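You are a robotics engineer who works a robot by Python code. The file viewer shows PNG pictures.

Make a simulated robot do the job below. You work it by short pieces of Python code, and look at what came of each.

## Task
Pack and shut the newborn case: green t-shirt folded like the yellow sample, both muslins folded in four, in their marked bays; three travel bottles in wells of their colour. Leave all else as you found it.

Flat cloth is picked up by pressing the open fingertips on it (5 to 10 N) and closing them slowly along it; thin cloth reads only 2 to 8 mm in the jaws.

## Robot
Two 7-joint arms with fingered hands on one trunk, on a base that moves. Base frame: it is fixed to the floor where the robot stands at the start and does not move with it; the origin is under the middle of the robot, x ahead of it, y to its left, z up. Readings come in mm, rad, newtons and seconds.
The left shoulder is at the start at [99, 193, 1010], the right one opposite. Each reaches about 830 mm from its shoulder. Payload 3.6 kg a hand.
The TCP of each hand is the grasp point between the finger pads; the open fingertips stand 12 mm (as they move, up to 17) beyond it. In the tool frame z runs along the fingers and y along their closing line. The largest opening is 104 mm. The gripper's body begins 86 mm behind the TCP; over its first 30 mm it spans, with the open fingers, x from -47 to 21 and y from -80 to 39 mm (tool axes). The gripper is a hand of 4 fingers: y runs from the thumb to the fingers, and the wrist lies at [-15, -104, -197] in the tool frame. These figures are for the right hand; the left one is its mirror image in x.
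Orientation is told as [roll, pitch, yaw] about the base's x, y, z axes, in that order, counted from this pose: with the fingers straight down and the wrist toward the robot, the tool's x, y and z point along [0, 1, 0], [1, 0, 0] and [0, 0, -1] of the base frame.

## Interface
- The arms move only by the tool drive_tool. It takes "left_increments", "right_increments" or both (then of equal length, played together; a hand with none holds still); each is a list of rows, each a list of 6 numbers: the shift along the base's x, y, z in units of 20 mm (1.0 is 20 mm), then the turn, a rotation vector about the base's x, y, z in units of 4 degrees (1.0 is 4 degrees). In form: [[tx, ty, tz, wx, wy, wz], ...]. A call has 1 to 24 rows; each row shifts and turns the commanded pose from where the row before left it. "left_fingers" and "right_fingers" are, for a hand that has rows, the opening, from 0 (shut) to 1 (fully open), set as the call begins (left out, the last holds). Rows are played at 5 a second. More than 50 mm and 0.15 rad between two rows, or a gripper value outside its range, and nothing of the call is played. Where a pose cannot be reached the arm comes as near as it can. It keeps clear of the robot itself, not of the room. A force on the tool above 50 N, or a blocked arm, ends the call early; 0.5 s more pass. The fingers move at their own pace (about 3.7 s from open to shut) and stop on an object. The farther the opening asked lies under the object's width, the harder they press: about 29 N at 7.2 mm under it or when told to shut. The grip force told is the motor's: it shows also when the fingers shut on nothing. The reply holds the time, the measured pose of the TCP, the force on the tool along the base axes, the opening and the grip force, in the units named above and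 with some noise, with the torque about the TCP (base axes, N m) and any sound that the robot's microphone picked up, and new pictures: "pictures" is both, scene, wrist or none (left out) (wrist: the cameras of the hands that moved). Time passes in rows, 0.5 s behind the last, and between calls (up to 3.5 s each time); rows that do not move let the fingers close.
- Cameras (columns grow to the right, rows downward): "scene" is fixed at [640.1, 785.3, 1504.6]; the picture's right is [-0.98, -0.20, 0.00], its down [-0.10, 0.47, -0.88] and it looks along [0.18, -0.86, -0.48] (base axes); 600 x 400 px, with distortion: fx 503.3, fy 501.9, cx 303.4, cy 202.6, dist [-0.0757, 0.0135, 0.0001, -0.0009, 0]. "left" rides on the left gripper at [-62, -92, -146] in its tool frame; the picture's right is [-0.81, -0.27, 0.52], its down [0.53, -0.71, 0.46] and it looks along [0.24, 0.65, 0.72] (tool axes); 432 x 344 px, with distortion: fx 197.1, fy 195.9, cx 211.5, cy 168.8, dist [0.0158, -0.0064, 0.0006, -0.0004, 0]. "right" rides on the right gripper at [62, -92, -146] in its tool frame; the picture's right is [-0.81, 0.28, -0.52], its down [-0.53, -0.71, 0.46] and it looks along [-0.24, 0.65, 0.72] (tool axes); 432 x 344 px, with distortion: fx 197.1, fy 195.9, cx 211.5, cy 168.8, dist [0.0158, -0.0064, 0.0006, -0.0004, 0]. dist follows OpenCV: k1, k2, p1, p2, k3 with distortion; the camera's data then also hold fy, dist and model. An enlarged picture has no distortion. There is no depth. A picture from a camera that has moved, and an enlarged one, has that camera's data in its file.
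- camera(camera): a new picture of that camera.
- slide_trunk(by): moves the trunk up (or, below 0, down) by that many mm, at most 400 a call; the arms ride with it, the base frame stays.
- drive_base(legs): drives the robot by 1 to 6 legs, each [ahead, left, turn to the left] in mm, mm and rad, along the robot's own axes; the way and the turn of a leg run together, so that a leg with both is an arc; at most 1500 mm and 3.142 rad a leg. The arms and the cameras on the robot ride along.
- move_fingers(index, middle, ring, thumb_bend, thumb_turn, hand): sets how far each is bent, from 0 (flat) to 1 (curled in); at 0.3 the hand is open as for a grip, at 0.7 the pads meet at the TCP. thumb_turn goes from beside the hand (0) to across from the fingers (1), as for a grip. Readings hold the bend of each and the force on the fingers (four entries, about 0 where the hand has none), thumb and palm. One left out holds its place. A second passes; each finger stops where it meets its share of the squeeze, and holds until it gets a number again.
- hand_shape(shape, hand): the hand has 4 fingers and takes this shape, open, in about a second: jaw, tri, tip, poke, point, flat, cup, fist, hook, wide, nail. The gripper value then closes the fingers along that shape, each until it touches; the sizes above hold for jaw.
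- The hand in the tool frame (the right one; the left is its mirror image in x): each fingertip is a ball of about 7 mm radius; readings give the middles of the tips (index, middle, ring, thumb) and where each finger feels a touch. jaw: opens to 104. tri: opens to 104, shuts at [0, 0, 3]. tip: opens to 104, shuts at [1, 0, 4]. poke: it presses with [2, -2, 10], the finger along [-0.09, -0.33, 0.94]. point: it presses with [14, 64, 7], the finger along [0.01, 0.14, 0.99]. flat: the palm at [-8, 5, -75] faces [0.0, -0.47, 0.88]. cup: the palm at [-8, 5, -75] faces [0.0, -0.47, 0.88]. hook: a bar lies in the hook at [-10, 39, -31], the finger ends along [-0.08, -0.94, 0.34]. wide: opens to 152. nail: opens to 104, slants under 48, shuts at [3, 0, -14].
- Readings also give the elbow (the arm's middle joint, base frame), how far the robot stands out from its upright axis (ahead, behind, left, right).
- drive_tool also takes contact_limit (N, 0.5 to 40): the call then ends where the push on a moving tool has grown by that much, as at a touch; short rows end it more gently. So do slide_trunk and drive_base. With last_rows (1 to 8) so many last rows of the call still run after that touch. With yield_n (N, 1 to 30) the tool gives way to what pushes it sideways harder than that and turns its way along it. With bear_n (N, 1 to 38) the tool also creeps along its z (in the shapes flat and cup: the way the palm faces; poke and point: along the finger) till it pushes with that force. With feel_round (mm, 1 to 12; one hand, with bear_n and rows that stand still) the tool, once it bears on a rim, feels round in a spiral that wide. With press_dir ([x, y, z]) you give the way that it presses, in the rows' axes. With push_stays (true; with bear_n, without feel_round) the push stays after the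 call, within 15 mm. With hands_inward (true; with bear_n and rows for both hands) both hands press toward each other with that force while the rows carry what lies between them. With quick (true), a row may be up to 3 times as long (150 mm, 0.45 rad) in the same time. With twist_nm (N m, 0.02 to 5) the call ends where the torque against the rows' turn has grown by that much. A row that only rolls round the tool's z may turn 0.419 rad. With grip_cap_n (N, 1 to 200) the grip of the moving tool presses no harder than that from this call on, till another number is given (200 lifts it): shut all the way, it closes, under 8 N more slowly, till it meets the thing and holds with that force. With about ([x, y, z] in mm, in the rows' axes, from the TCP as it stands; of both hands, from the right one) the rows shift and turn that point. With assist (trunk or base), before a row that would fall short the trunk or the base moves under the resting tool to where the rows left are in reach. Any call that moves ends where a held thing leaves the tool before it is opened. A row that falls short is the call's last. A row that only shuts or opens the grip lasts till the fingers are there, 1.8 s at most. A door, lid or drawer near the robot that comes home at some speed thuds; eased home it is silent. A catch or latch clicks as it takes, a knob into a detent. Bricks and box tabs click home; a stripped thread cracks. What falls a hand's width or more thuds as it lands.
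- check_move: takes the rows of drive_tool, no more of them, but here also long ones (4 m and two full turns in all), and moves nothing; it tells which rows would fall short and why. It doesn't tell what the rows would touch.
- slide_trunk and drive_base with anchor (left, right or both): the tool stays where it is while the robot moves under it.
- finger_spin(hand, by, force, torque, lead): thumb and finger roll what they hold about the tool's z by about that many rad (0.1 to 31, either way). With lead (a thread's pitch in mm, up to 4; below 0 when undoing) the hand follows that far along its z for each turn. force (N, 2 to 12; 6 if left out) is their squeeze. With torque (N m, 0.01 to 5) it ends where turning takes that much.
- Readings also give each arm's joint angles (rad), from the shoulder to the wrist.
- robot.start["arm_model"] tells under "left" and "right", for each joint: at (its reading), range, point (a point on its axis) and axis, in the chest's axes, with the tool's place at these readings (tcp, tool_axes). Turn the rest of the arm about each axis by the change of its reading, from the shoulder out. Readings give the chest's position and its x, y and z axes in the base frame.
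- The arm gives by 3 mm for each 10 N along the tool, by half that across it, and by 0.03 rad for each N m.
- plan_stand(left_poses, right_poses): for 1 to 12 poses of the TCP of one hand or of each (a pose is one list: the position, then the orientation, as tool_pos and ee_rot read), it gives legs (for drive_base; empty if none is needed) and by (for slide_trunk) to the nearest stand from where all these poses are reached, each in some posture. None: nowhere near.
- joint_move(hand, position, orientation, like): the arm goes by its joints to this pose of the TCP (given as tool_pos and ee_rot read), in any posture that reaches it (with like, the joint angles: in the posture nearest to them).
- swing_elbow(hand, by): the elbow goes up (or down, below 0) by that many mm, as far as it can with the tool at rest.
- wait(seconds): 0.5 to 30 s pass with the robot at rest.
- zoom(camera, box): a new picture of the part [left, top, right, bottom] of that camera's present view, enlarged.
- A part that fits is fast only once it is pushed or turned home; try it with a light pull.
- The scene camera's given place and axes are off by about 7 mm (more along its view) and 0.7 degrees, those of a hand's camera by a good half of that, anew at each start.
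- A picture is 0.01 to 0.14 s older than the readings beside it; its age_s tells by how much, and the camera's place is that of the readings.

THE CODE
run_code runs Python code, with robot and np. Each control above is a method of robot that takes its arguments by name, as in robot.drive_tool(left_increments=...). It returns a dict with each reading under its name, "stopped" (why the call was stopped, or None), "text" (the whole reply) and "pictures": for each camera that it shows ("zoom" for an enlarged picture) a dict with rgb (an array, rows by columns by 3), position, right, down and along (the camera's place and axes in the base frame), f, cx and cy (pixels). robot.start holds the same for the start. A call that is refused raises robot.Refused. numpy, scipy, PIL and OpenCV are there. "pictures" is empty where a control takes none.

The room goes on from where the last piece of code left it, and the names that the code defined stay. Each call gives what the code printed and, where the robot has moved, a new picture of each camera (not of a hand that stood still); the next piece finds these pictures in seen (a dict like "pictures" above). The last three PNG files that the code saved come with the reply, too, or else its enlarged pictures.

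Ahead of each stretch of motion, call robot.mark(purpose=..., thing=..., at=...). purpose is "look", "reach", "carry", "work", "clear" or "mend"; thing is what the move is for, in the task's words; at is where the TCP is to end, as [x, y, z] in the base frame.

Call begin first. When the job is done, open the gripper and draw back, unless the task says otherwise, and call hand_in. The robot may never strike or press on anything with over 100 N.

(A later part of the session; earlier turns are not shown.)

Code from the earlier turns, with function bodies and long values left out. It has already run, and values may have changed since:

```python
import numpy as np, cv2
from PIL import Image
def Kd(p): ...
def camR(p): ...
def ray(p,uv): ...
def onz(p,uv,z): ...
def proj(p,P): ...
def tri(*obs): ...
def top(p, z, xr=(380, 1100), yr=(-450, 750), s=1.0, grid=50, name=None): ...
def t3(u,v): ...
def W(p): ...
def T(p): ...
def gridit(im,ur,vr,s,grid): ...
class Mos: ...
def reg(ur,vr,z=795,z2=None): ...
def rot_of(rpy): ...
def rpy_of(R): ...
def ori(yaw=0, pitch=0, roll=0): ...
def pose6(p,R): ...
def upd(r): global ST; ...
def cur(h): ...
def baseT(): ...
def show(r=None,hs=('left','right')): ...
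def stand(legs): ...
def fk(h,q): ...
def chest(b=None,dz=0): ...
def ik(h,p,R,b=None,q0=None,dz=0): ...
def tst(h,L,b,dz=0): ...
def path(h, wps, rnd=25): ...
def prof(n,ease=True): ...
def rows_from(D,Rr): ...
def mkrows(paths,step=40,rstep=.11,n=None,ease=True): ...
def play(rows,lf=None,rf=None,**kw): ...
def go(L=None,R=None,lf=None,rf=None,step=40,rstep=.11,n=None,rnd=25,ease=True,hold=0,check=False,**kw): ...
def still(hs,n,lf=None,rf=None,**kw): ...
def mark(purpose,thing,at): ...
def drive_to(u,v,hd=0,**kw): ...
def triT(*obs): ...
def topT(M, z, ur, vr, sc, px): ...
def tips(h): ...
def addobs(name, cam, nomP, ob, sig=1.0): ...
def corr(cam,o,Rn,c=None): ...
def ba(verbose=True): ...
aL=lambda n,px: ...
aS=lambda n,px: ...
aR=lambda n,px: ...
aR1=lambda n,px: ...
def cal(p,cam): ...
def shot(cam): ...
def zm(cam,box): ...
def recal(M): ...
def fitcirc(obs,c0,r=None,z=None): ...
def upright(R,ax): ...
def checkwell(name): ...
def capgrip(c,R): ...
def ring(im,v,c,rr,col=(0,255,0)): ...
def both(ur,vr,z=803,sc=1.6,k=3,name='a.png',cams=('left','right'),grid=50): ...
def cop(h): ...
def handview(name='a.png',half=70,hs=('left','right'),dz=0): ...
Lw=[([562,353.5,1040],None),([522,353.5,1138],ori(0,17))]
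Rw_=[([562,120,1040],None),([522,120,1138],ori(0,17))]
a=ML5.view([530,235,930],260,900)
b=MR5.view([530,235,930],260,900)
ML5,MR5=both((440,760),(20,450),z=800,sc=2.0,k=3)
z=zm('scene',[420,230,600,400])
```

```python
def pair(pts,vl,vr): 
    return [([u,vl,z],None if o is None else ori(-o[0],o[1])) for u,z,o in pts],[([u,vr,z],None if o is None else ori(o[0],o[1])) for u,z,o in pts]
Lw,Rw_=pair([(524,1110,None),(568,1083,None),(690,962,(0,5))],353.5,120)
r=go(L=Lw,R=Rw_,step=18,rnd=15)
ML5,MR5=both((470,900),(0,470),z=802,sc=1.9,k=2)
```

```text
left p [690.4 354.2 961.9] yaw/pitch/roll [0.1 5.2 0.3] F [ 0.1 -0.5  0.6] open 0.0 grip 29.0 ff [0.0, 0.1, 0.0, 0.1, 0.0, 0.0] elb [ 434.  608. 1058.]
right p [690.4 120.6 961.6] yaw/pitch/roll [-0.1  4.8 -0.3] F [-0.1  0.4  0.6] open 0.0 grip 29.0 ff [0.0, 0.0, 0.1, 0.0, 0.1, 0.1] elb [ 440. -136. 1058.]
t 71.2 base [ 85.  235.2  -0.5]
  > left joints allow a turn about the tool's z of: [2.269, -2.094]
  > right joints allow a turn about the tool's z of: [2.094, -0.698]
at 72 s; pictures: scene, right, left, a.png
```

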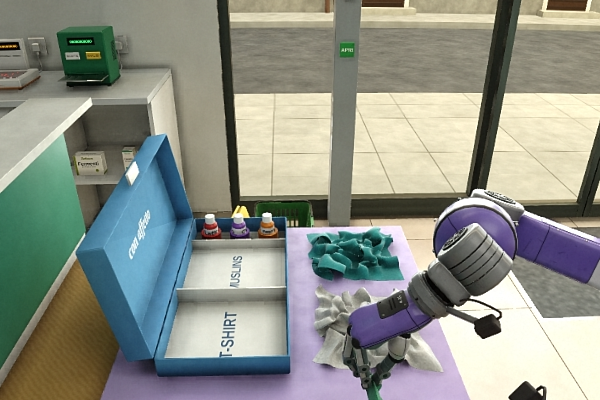

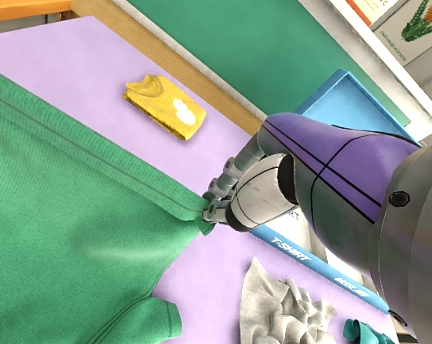

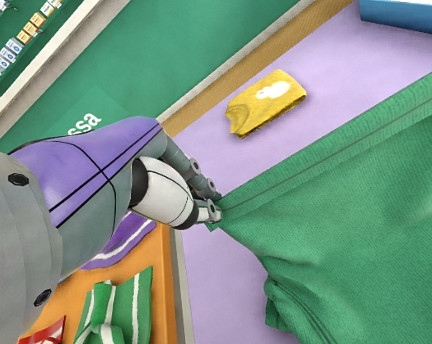

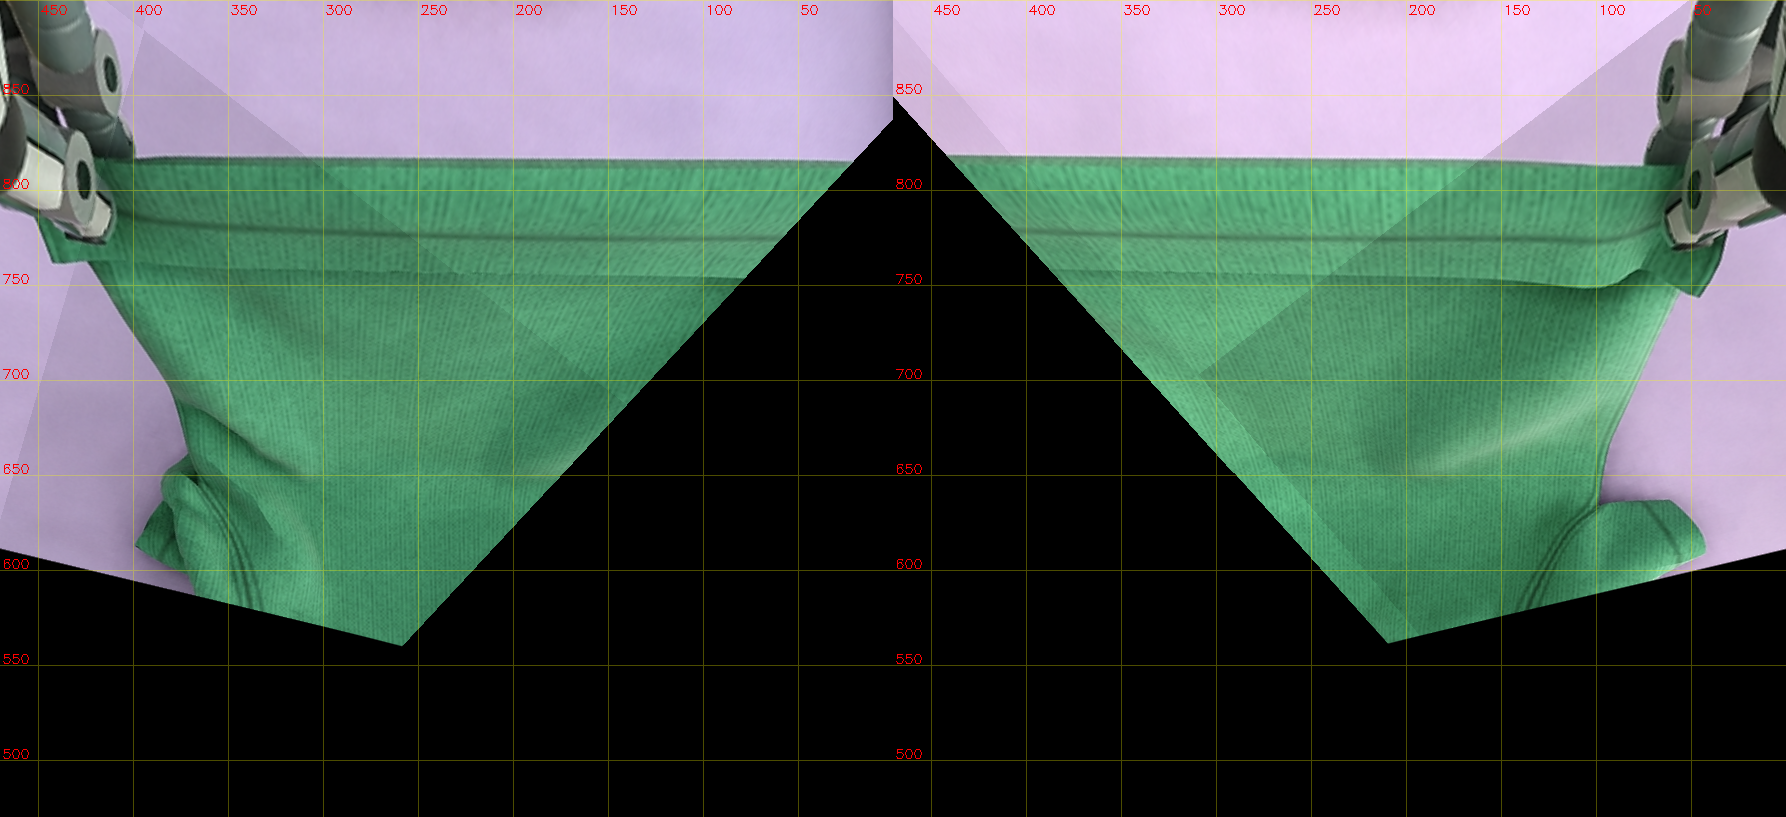

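```python
Lw,Rw_=pair([(712,948,(0,-20))],353.5,120)
go(L=Lw,R=Rw_,step=18,check=True)
r=go(L=Lw,R=Rw_,step=18)
ML5,MR5=both((440,870),(0,470),z=802,sc=1.9,k=2)
```

```text
6 rows: every row is in reach
left fingertips at the last pose, as now bent (base frame): [[608.0, 512.0, 941.0], [602.0, 527.0, 942.0], [595.0, 544.0, 947.0], [593.0, 515.0, 947.0]]
right fingertips at the last pose, as now bent (base frame): [[661.0, 298.0, 943.0], [662.0, 282.0, 945.0], [667.0, 264.0, 948.0], [649.0, 290.0, 949.0]]
left p [711.3 353.3 947.6] yaw/pitch/roll [  0.  -20.3  -0. ] F [-0.1 -0.2  0. ] open 0.0 grip 29.0 ff [0.0, 0.0, 0.0, 0.0, 0.0, 0.1] elb [ 471.  538. 1067.]
right p [710.9 119.8 948.3] yaw/pitch/roll [ -0.1 -19.7  -0.1] F [-1.5  0.6 -1.2] open 0.0 grip 28.8 ff [0.1, 0.0, 0.1, 0.0, 0.1, 0.0] elb [ 471.  -70. 1069.]
t 73.2 base [ 85.  235.2  -0.5]
  > left joints allow a turn about the tool's z of: [1.222, -1.222]
  > right joints allow a turn about the tool's z of: [1.222, -0.524]
at 74 s; pictures: scene, right, left, a.png
```

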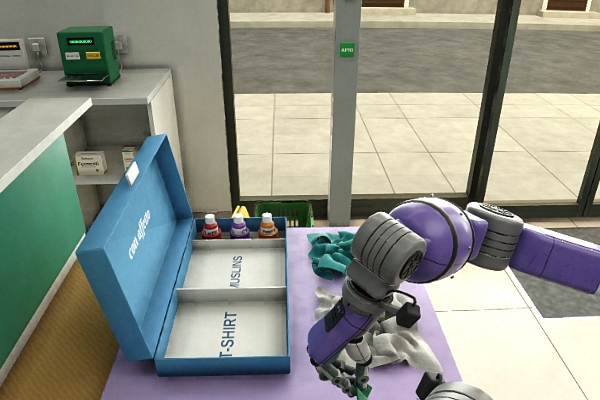

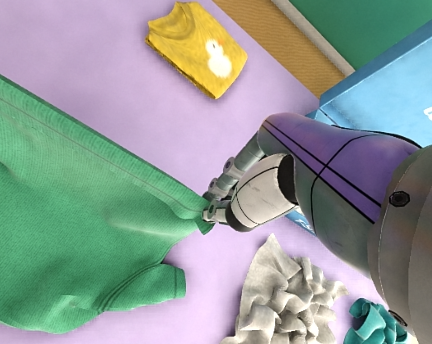

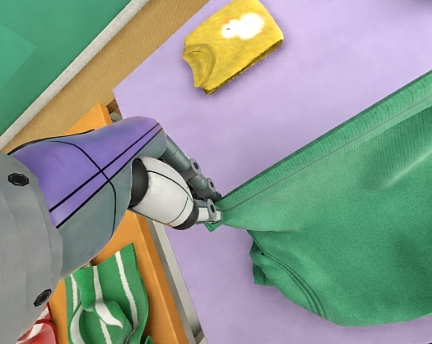

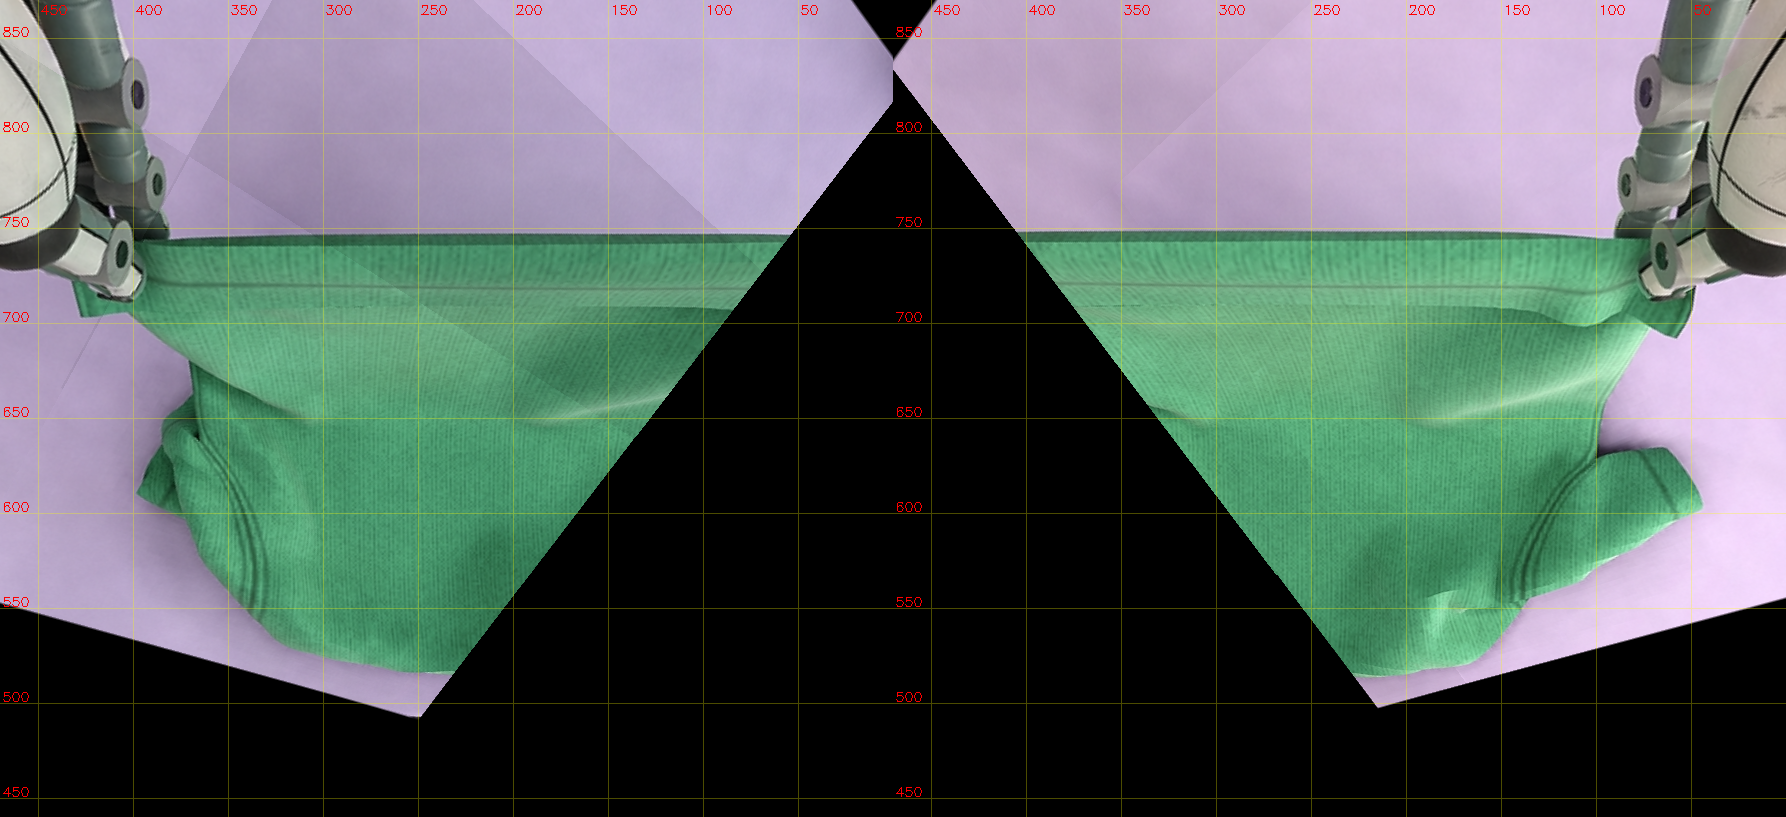

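```python
mark('mend','green t-shirt',[835,120,830])
Lw,Rw_=pair([(600,1095,(0,3)),(535,1185,(0,22))],354,119.5)
go(L=Lw,R=Rw_,step=22,check=True)
tst('right',[([600,119.5,1095],(0,3)),([535,119.5,1185],(0,22)),([535,119.5,1000],(0,0))],baseT())
```

```text
16 rows: every row is in reach
left fingertips at the last pose, as now bent (base frame): [[439.0, 470.0, 1183.0], [435.0, 486.0, 1182.0], [425.0, 502.0, 1184.0], [425.0, 473.0, 1178.0]]
right fingertips at the last pose, as now bent (base frame): [[493.0, 255.0, 1183.0], [494.0, 239.0, 1182.0], [496.0, 221.0, 1185.0], [481.0, 247.0, 1178.0]]
[600, 119.5, 1095] (0, 3) err 0.0 q [ 2.63  0.65 -1.15  1.83 -1.73  1.86 -2.04] elb [ 420. -130. 1129.] minmarg 0.14 5
[535, 119.5, 1185] (0, 22) err 0.0 q [ 2.83  0.68 -1.03  2.01 -1.76  1.94 -1.93] elb [ 386. -138. 1173.] minmarg 0.07 5
[535, 119.5, 1000] (0, 0) err 0.0 q [ 2.51  0.79 -1.17  2.24 -1.68  1.83 -1.76] elb [ 409. -164. 1091.] minmarg 0.17 5
at 74 s; pictures: scene
```

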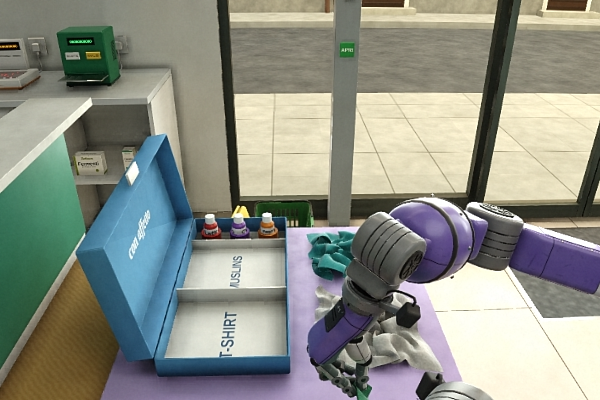

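```python
r=go(L=Lw,R=Rw_,step=22)
r=drive_to(-5,235.5,0)
ML5,MR5=both((360,700),(0,470),z=850,sc=1.9,k=2)
```

```text
left p [ 534.8  354.6 1185.9] yaw/pitch/roll [ 0.3 21.8 -0.2] F [-0.4 -0.5  0.1] open 0.0 grip 28.6 ff [0.1, 0.0, 0.0, 0.0, 0.0, 0.0] elb [ 376.  612. 1173.]
right p [ 535.   119.5 1184.9] yaw/pitch/roll [-0.2 21.9  0.2] F [1.1 0.3 1.4] open 0.0 grip 29.5 ff [0.0, 0.0, 0.0, 0.0, 0.0, 0.0] elb [ 386. -139. 1173.]
t 77.3 base [ 85.  235.2  -0.5]
  > left joints allow a turn about the tool's z of: [2.443, -0.175]
  > right joints allow a turn about the tool's z of: [0.175, -0.873]
left p [ 444.1  358.3 1185.7] yaw/pitch/roll [ 0.7 21.7 -0.2] F [-0.2 -0.9  0.2] open 0.0 grip 28.2 ff [0.0, 0.0, 0.0, 0.1, 0.0, 0.0] elb [ 283.  614. 1172.]
right p [ 446.2  123.3 1184.7] yaw/pitch/roll [ 0.3 21.8  0.2] F [1.  0.3 1.3] open 0.0 grip 28.9 ff [0.1, 0.0, 0.0, 0.0, 0.0, 0.0] elb [ 300. -136. 1173.]
t 78.9 base [ -4.2 233.8   0.5]
at 80 s; pictures: scene, right, left, a.png
```

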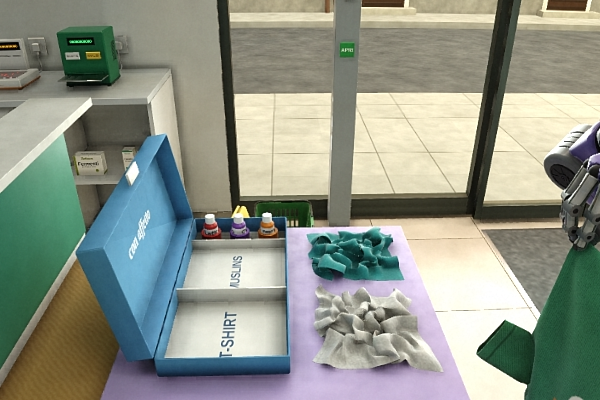

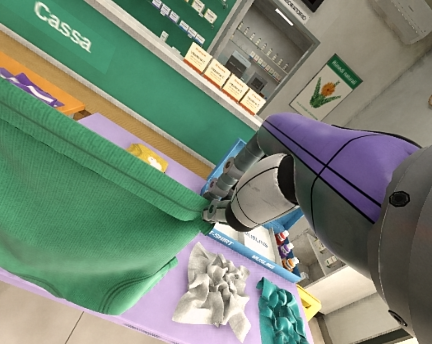

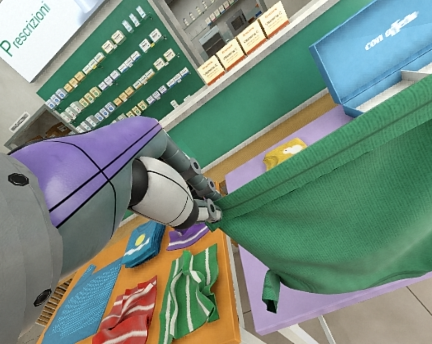

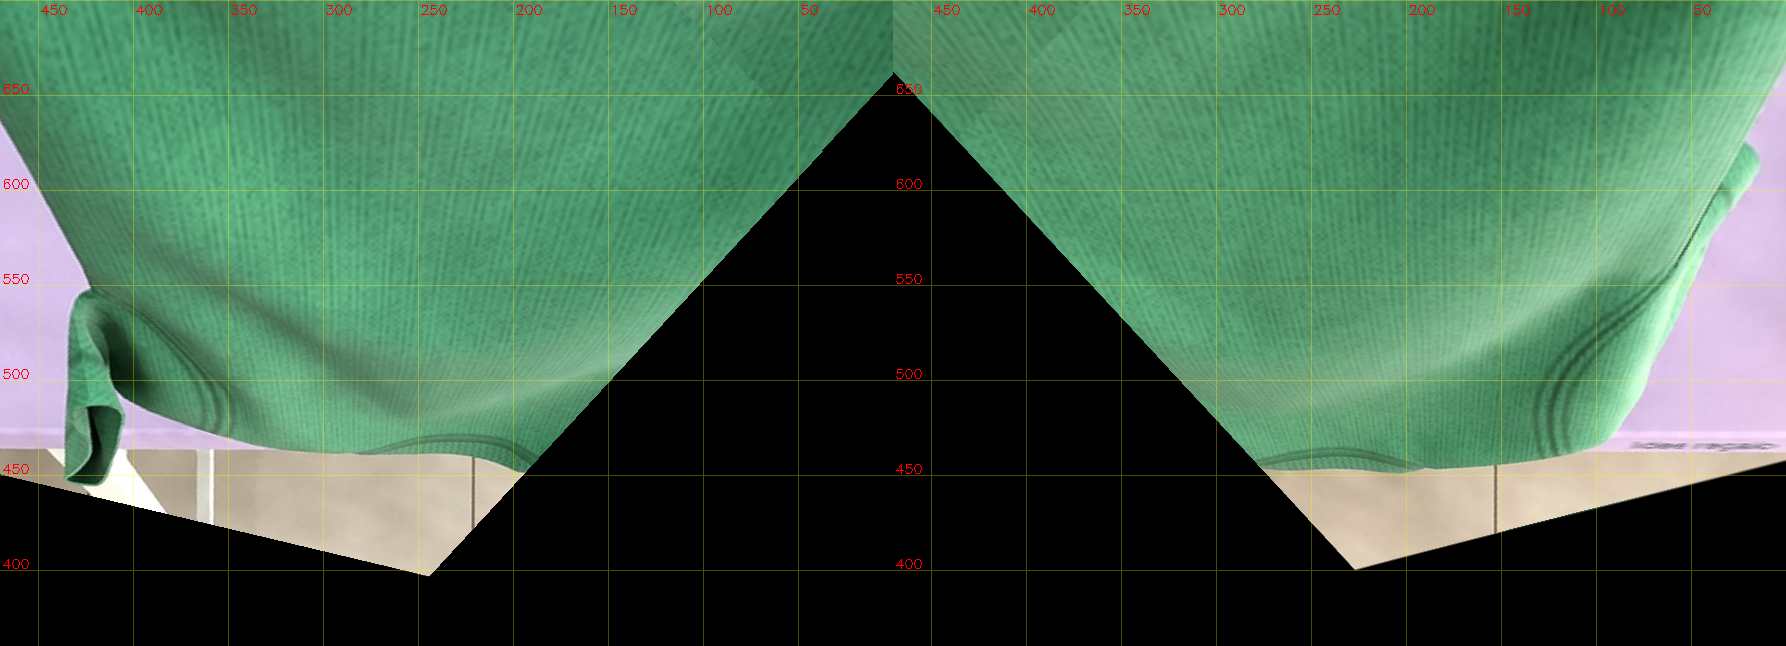

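```python
r=upd(robot.camera(camera='scene')); show(None)
def pair2(pts,half=117.2):
    # pts: (u, v_middle, z, (yaw_inward,pitch) or None)
    return [([u,v+half,z],None if o is None else ori(-o[0],o[1])) for u,v,z,o in pts],[([u,v-half,z],None if o is None else ori(o[0],o[1])) for u,v,z,o in pts]
Lw,Rw_=pair2([(445,195,1115,(0,12)),(452,245,1000,(0,-3))])
go(L=Lw,R=Rw_,step=16,check=True)
r=go(L=Lw,R=Rw_,step=16)
ML5,MR5=both((360,700),(0,470),z=802,sc=1.9,k=2)
```

```text
left p [ 444.1  358.3 1185.7] yaw/pitch/roll [ 0.7 21.7 -0.2] F [-0.2 -0.9  0.2] open 0.0 grip 28.2 ff [0.0, 0.0, 0.0, 0.1, 0.0, 0.0] elb [ 283.  614. 1172.]
right p [ 446.2  123.3 1184.7] yaw/pitch/roll [ 0.3 21.8  0.2] F [1.  0.3 1.3] open 0.0 grip 28.9 ff [0.1, 0.0, 0.0, 0.0, 0.0, 0.0] elb [ 300. -136. 1173.]
t 78.9 base [ -4.2 233.8   0.5]
15 rows: every row is in reach
left fingertips at the last pose, as now bent (base frame): [[356.0, 457.0, 995.0], [351.0, 473.0, 995.0], [342.0, 489.0, 999.0], [340.0, 460.0, 997.0]]
right fingertips at the last pose, as now bent (base frame): [[409.0, 242.0, 994.0], [410.0, 226.0, 997.0], [414.0, 208.0, 1000.0], [397.0, 234.0, 997.0]]
left p [451.8 362.4 999.7] yaw/pitch/roll [-0.1 -2.9  0.2] F [-0.3 -0.3 -0.2] open 0.0 grip 29.2 ff [0.0, 0.1, 0.0, 0.0, 0.0, 0.0] elb [ 308.  639. 1088.]
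right p [452.3 128.  999.6] yaw/pitch/roll [-0.1 -3.1  0. ] F [-0.1  0.3 -0.1] open 0.0 grip 29.2 ff [0.0, 0.0, 0.1, 0.0, 0.1, 0.0] elb [ 324. -156. 1100.]
t 86.3 base [ -4.6 233.8   0.5]
  > left joints allow a turn about the tool's z of: [3.142, -1.047]
  > right joints allow a turn about the tool's z of: [1.047, -1.047]
at 87 s; pictures: scene, right, left, a.png
```

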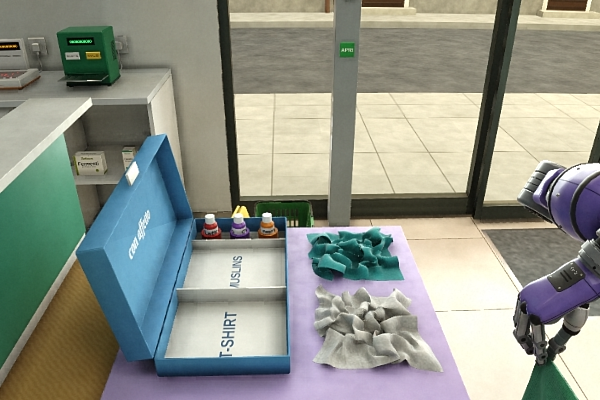

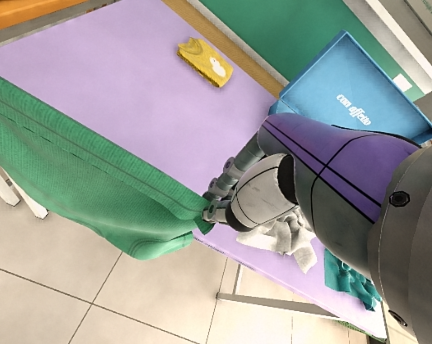

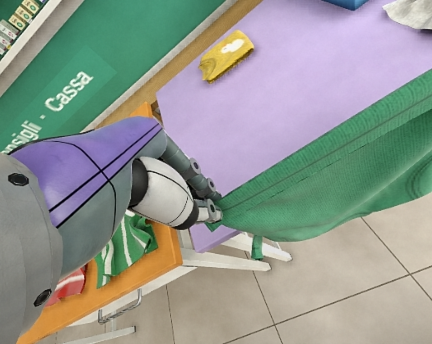

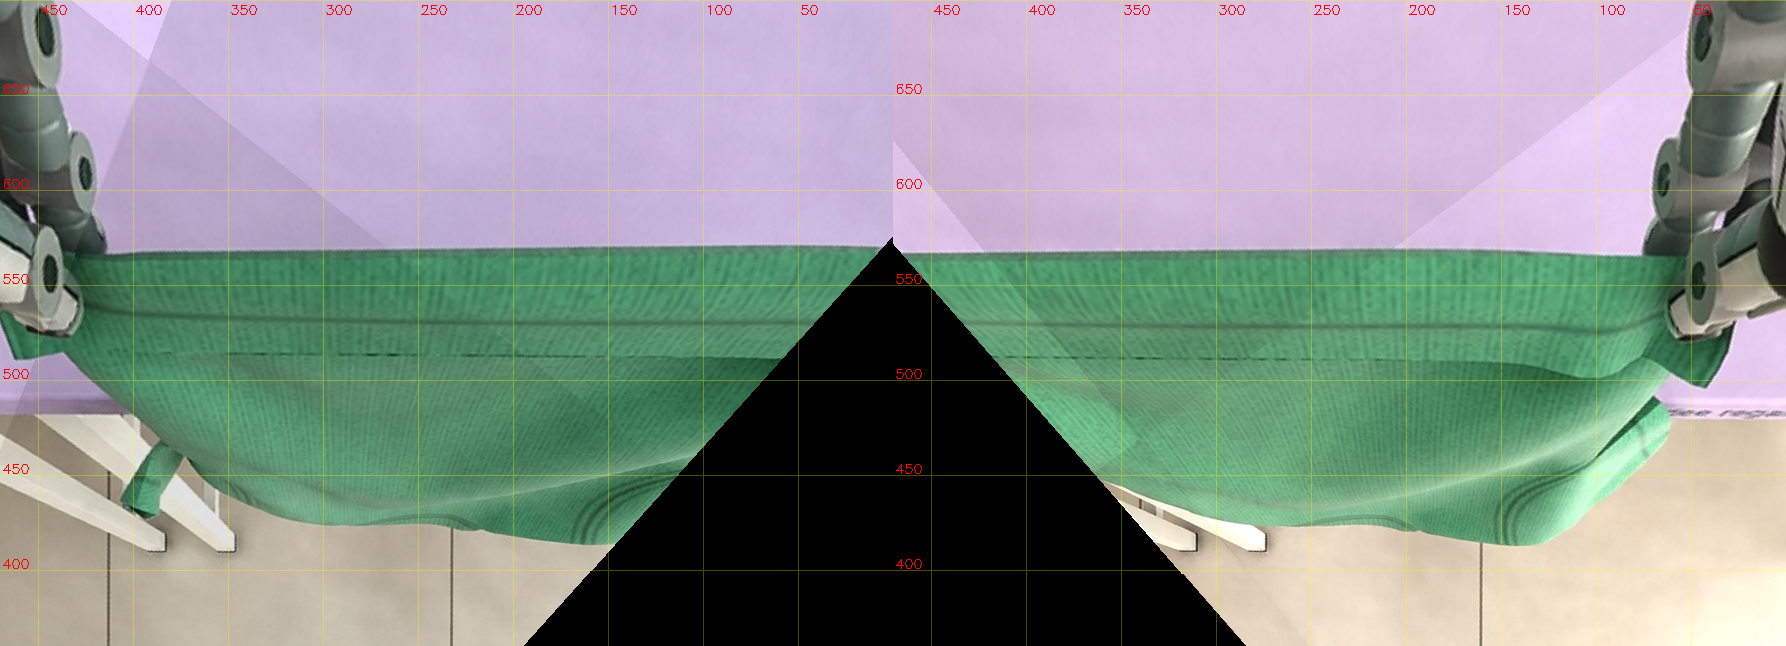

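```python
mark('work','green t-shirt',[835,125,830])
Lw,Rw_=pair2([(530,245,895,(0,-12))])
r=go(L=Lw,R=Rw_,step=18)
r=drive_to(125,235.5,0)
ML5,MR5=both((400,740),(0,470),z=802,sc=1.9,k=2)
```

```text
left p [530.6 361.2 895.1] yaw/pitch/roll [ -0.1 -11.8  -0.1] F [-0.1 -0.6  0.1] open 0.0 grip 28.7 ff [0.0, 0.1, 0.1, 0.0, 0.1, 0.1] elb [ 334.  622. 1036.]
right p [529.8 126.8 895.1] yaw/pitch/roll [ -0.1 -11.9   0. ] F [-0.7  0.4 -1.1] open 0.0 grip 28.6 ff [0.1, 0.0, 0.1, 0.0, 0.0, 0.1] elb [ 349. -143. 1042.]
t 89.3 base [ -4.6 233.8   0.5]
  > left joints allow a turn about the tool's z of: [2.443, -2.094]
  > right joints allow a turn about the tool's z of: [2.094, -0.873]
left p [659.7 359.  895.4] yaw/pitch/roll [ -0.6 -12.2  -0.1] F [ 0.1 -0.4 -0.1] open 0.0 grip 28.7 ff [0.0, 0.0, 0.1, 0.0, 0.0, 0.0] elb [ 466.  621. 1037.]
right p [657.4 124.6 895. ] yaw/pitch/roll [ -0.5 -11.8   0. ] F [-0.7  0.5 -0.9] open 0.0 grip 28.6 ff [0.0, 0.0, 0.1, 0.0, 0.1, 0.0] elb [ 473. -143. 1042.]
t 90.9 base [123.4 231.3   0. ]
at 92 s; pictures: scene, right, left, a.png
```

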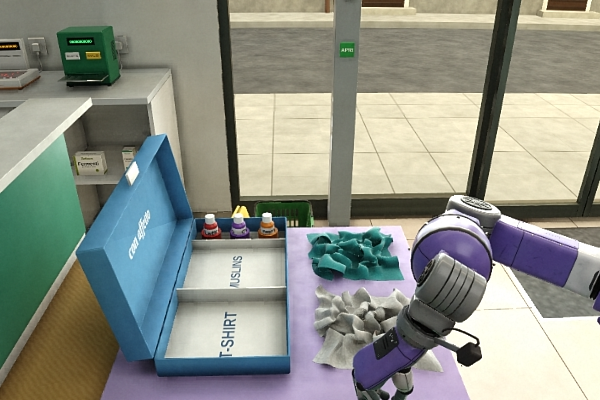

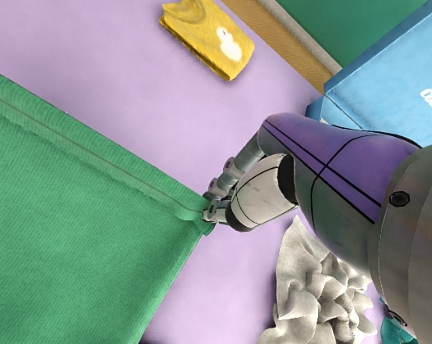

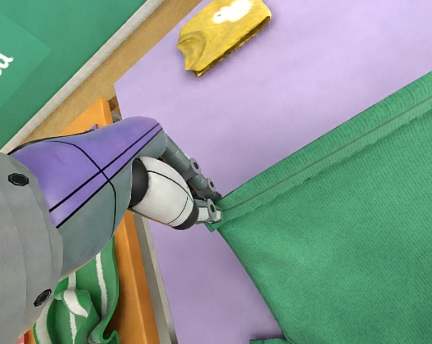

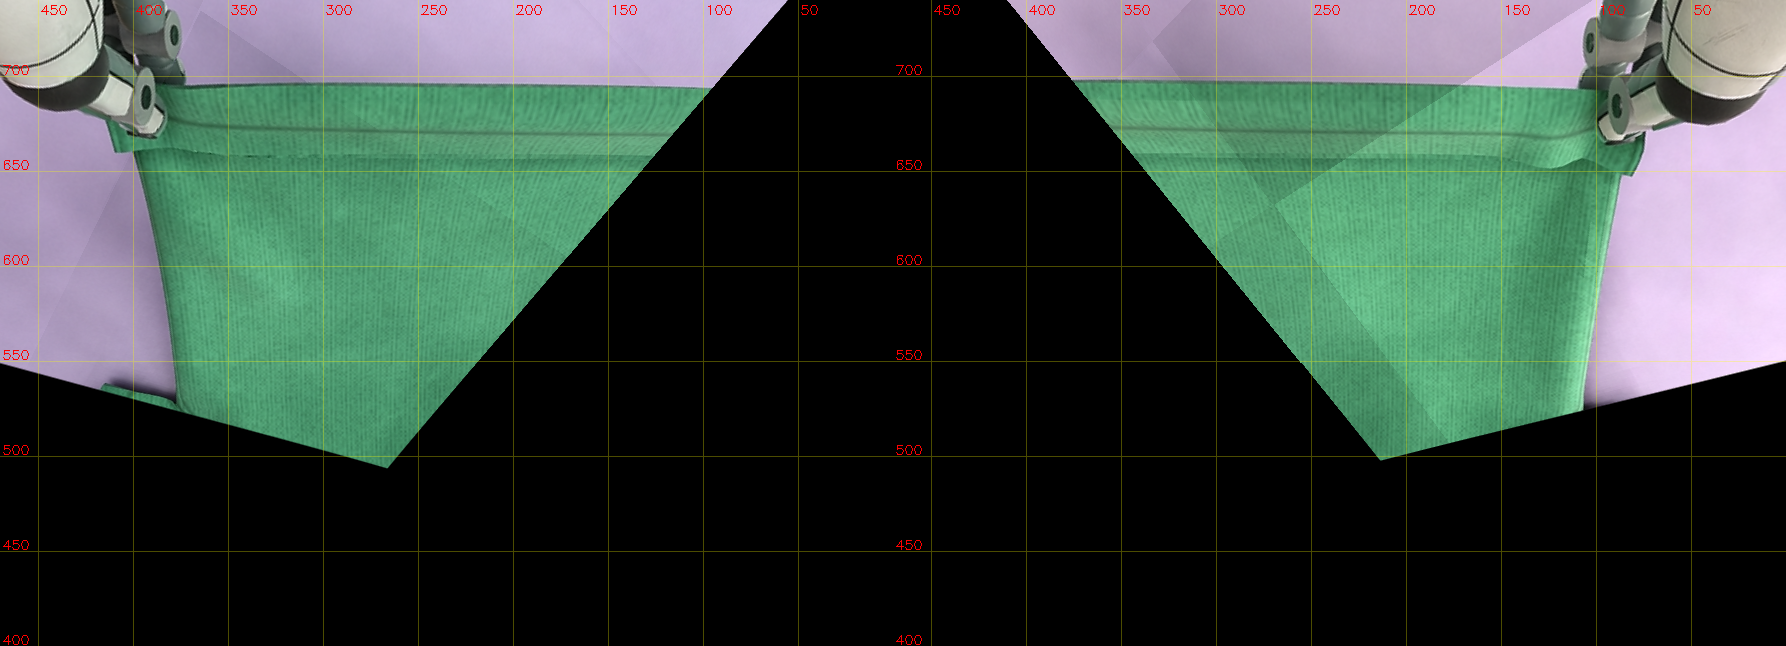

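```python
Lw,Rw_=pair2([(740,241,850,None),(830,240,830,(0,-15))])
go(L=Lw,R=Rw_,step=16,check=True)
r=go(L=Lw,R=Rw_,step=16)
ML5,MR5=both((600,940),(0,470),z=802,sc=1.9,k=2)
```

```text
14 rows: every row is in reach
left fingertips at the last pose, as now bent (base frame): [[721.0, 545.0, 824.0], [716.0, 560.0, 824.0], [709.0, 577.0, 829.0], [706.0, 548.0, 829.0]]
right fingertips at the last pose, as now bent (base frame): [[775.0, 330.0, 826.0], [776.0, 314.0, 827.0], [780.0, 296.0, 830.0], [763.0, 322.0, 830.0]]
left p [830.1 356.7 830.1] yaw/pitch/roll [ -0.2 -14.6  -0.1] F [-0.3 -0.3  0.2] open 0.0 grip 29.1 ff [0.0, 0.1, 0.1, 0.0, 0.0, 0.0] elb [ 524.  506. 1012.]
right p [830.1 122.7 830.3] yaw/pitch/roll [  0.  -14.7   0.1] F [-1.   0.8 -1.2] open 0.0 grip 29.2 ff [0.0, 0.0, 0.1, 0.1, 0.1, 0.0] elb [ 527.  -31. 1017.]
t 95.1 base [124.  231.2   0. ]
  > left joints allow a turn about the tool's z of: [0.698, -0.873]
  > right joints allow a turn about the tool's z of: [0.873, -0.349]
at 95 s; pictures: scene, right, left, a.png
```

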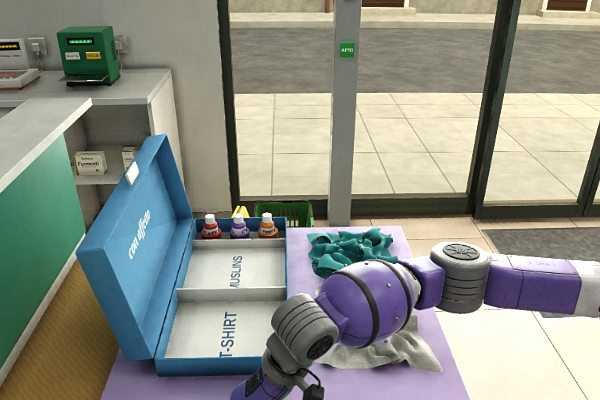

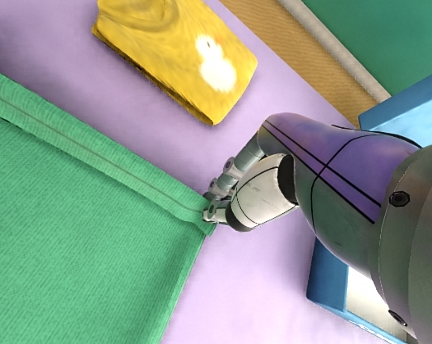

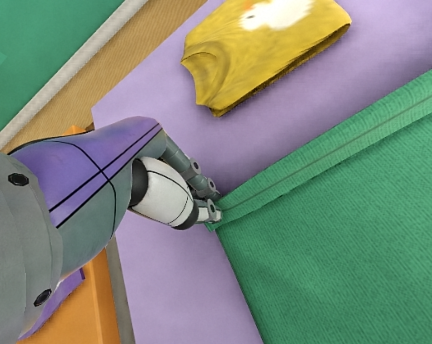

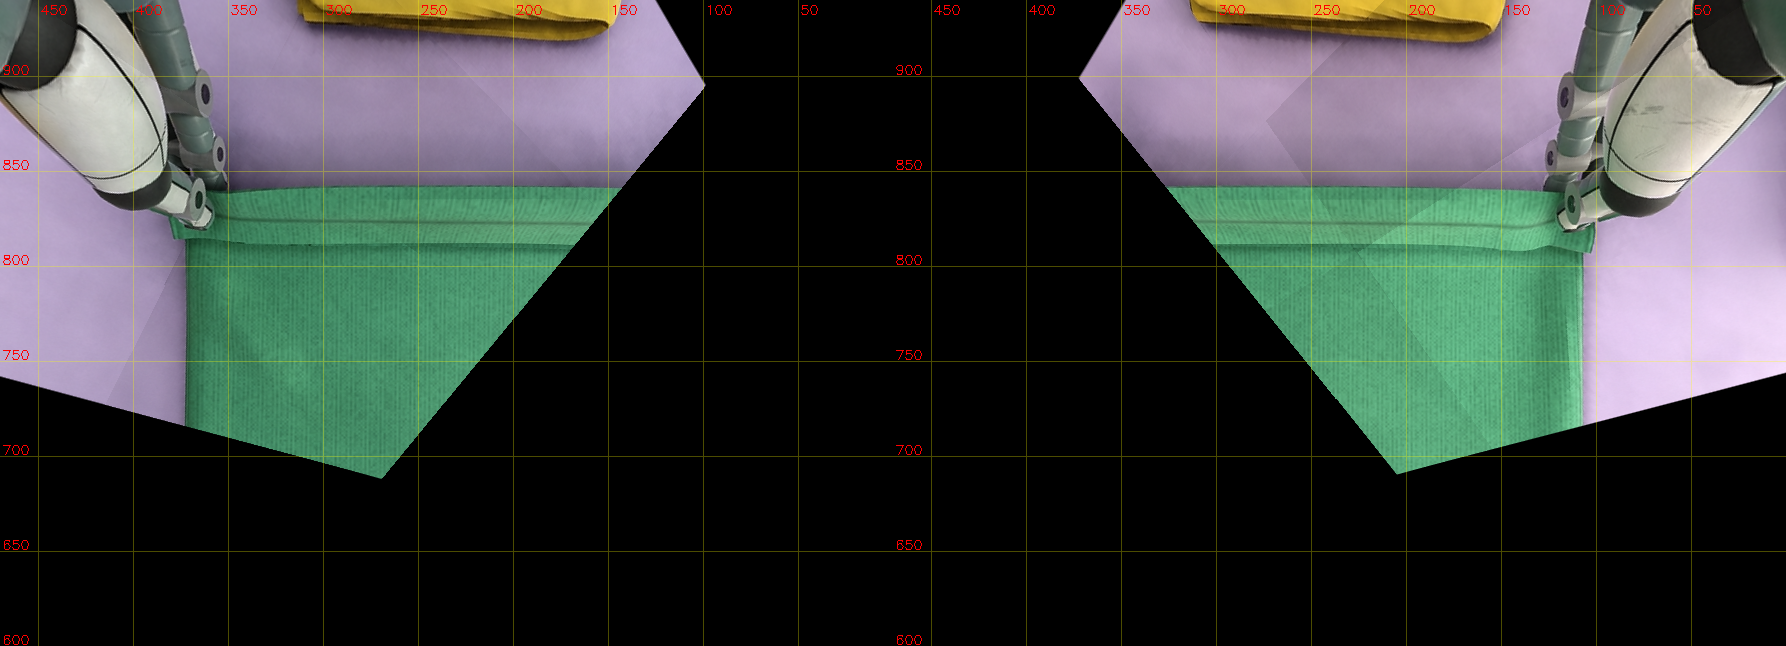

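```python
mark('clear','hem of the green t-shirt',[835,123,832])
r=still(['left','right'],2,lf=38,rf=38)
ML5,MR5=both((600,940),(0,470),z=802,sc=1.9,k=2)
```

```text
left p [829.9 357.2 830.1] yaw/pitch/roll [ -0.2 -15.1  -0. ] F [-0.3 -0.2  0.2] open 38.8 grip 0.0 ff [0.0, 0.0, 0.1, 0.1, 0.0, 0.1] elb [ 525.  504. 1013.]
right p [830.1 122.5 830.2] yaw/pitch/roll [ -0.1 -14.6   0. ] F [-0.9  0.4 -1.2] open 36.9 grip 0.1 ff [0.1, 0.0, 0.1, 0.0, 0.0, 0.1] elb [ 526.  -32. 1017.]
t 96.4 base [124.  231.2   0. ]
  > left joints allow a turn about the tool's z of: [0.698, -0.873]
  > right joints allow a turn about the tool's z of: [0.873, -0.349]
at 96 s; pictures: scene, right, left, a.png
```

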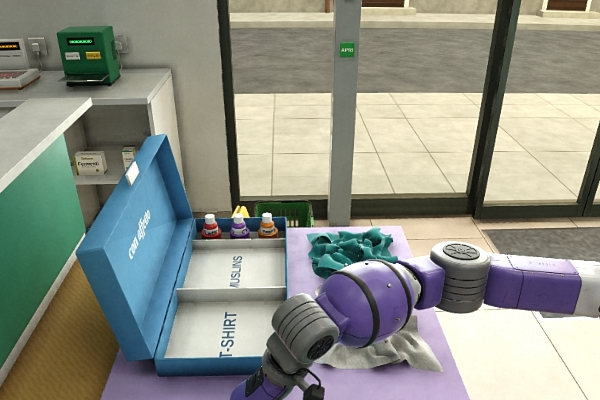

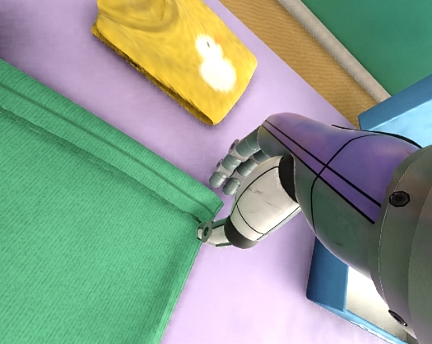

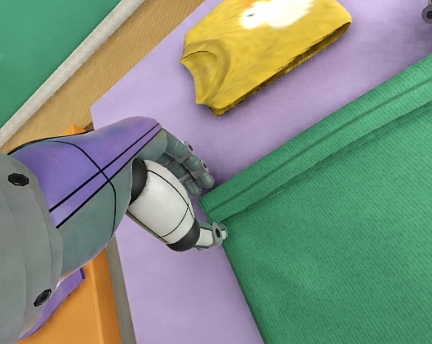

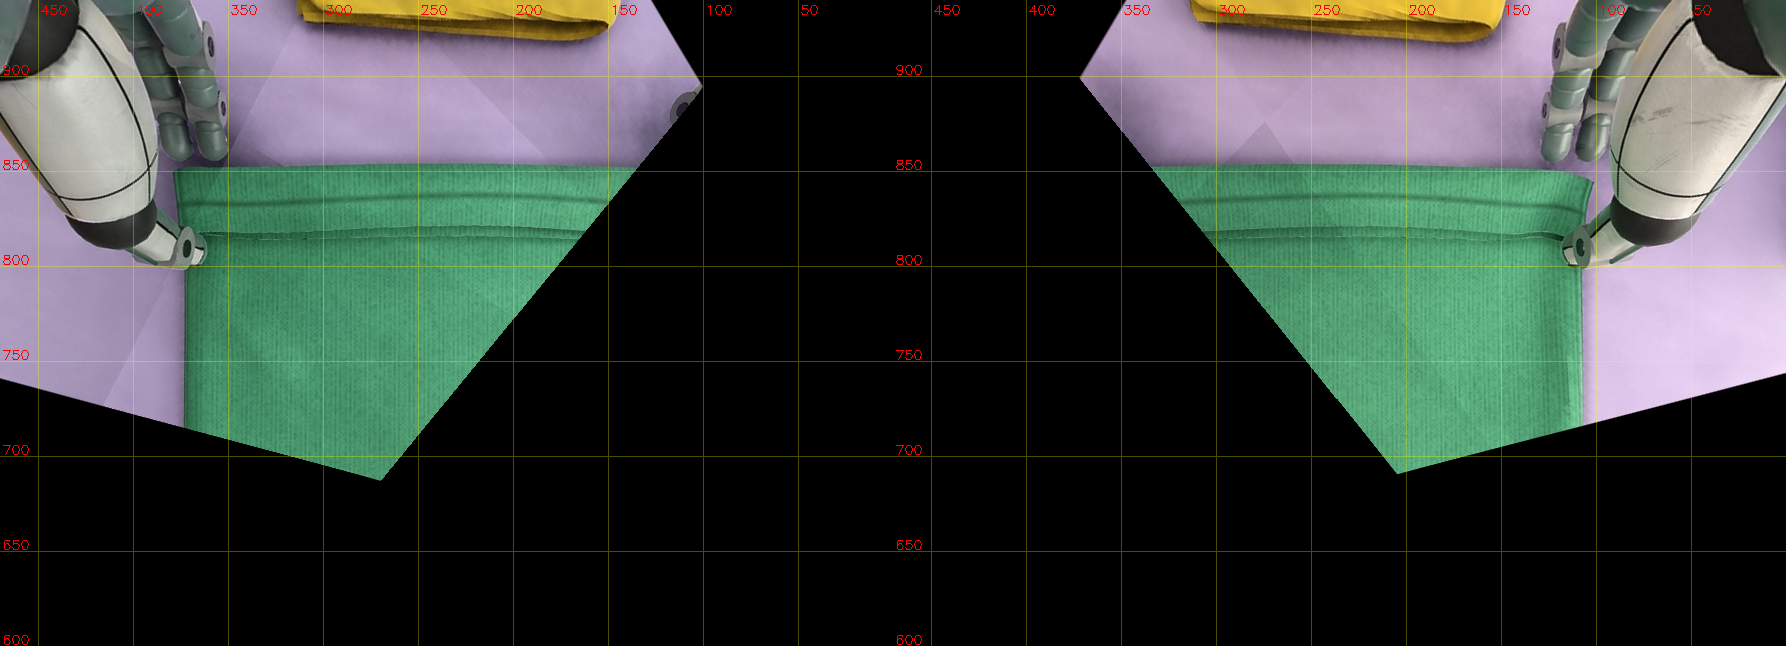

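```python
handview(half=50,dz=-20)
print(tips('left').round(1),tips('right').round(1))
```

```text
[[854.2 350.7 818.9]
 [853.5 368.1 819.2]
 [855.9 383.8 822.9]
 [803.1 357.7 833.3]] [[855.3 128.6 820.2]
 [854.4 111.3 819.5]
 [856.4  95.2 823.7]
 [802.9 122.6 834.7]]
at 96 s; pictures: a.png
```

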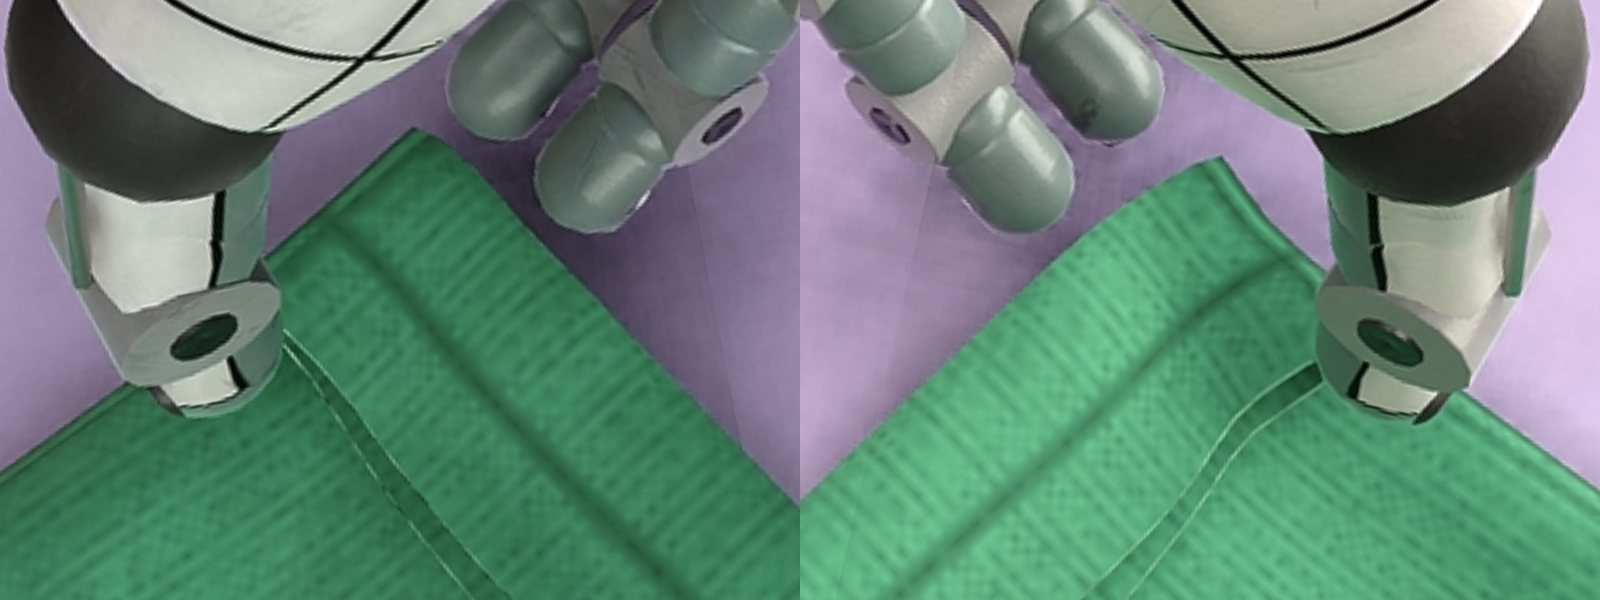

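```python
mark('work','hem of the green t-shirt',[900,123,826])
Lw,Rw_=pair2([(824,240,822,(0,12)),(880,240,822,(0,12)),(900,240,827,(0,12))])
r=go(L=Lw,R=Rw_,step=10,rnd=5)
ML5,MR5=both((700,960),(0,470),z=803,sc=1.9,k=2)
```

```text
left p [900.2 357.5 827.3] yaw/pitch/roll [ 0.3 11.9 -0.2] F [ 0.1 -0.5  0.3] open 38.8 grip 0.1 ff [0.0, 0.0, 0.0, 0.1, 0.1, 0.0] elb [516. 532. 991.]
right p [899.5 122.3 827.3] yaw/pitch/roll [-0.1 11.7 -0.1] F [0.4 0.1 0.7] open 36.9 grip 0.0 ff [0.0, 0.0, 0.1, 0.0, 0.0, 0.0] elb [519. -57. 995.]
t 99.6 base [124.  231.2   0. ]
  > left joints allow a turn about the tool's z of: [1.047, -1.047]
  > right joints allow a turn about the tool's z of: [1.047, -0.349]
at 100 s; pictures: scene, right, left, a.png
```

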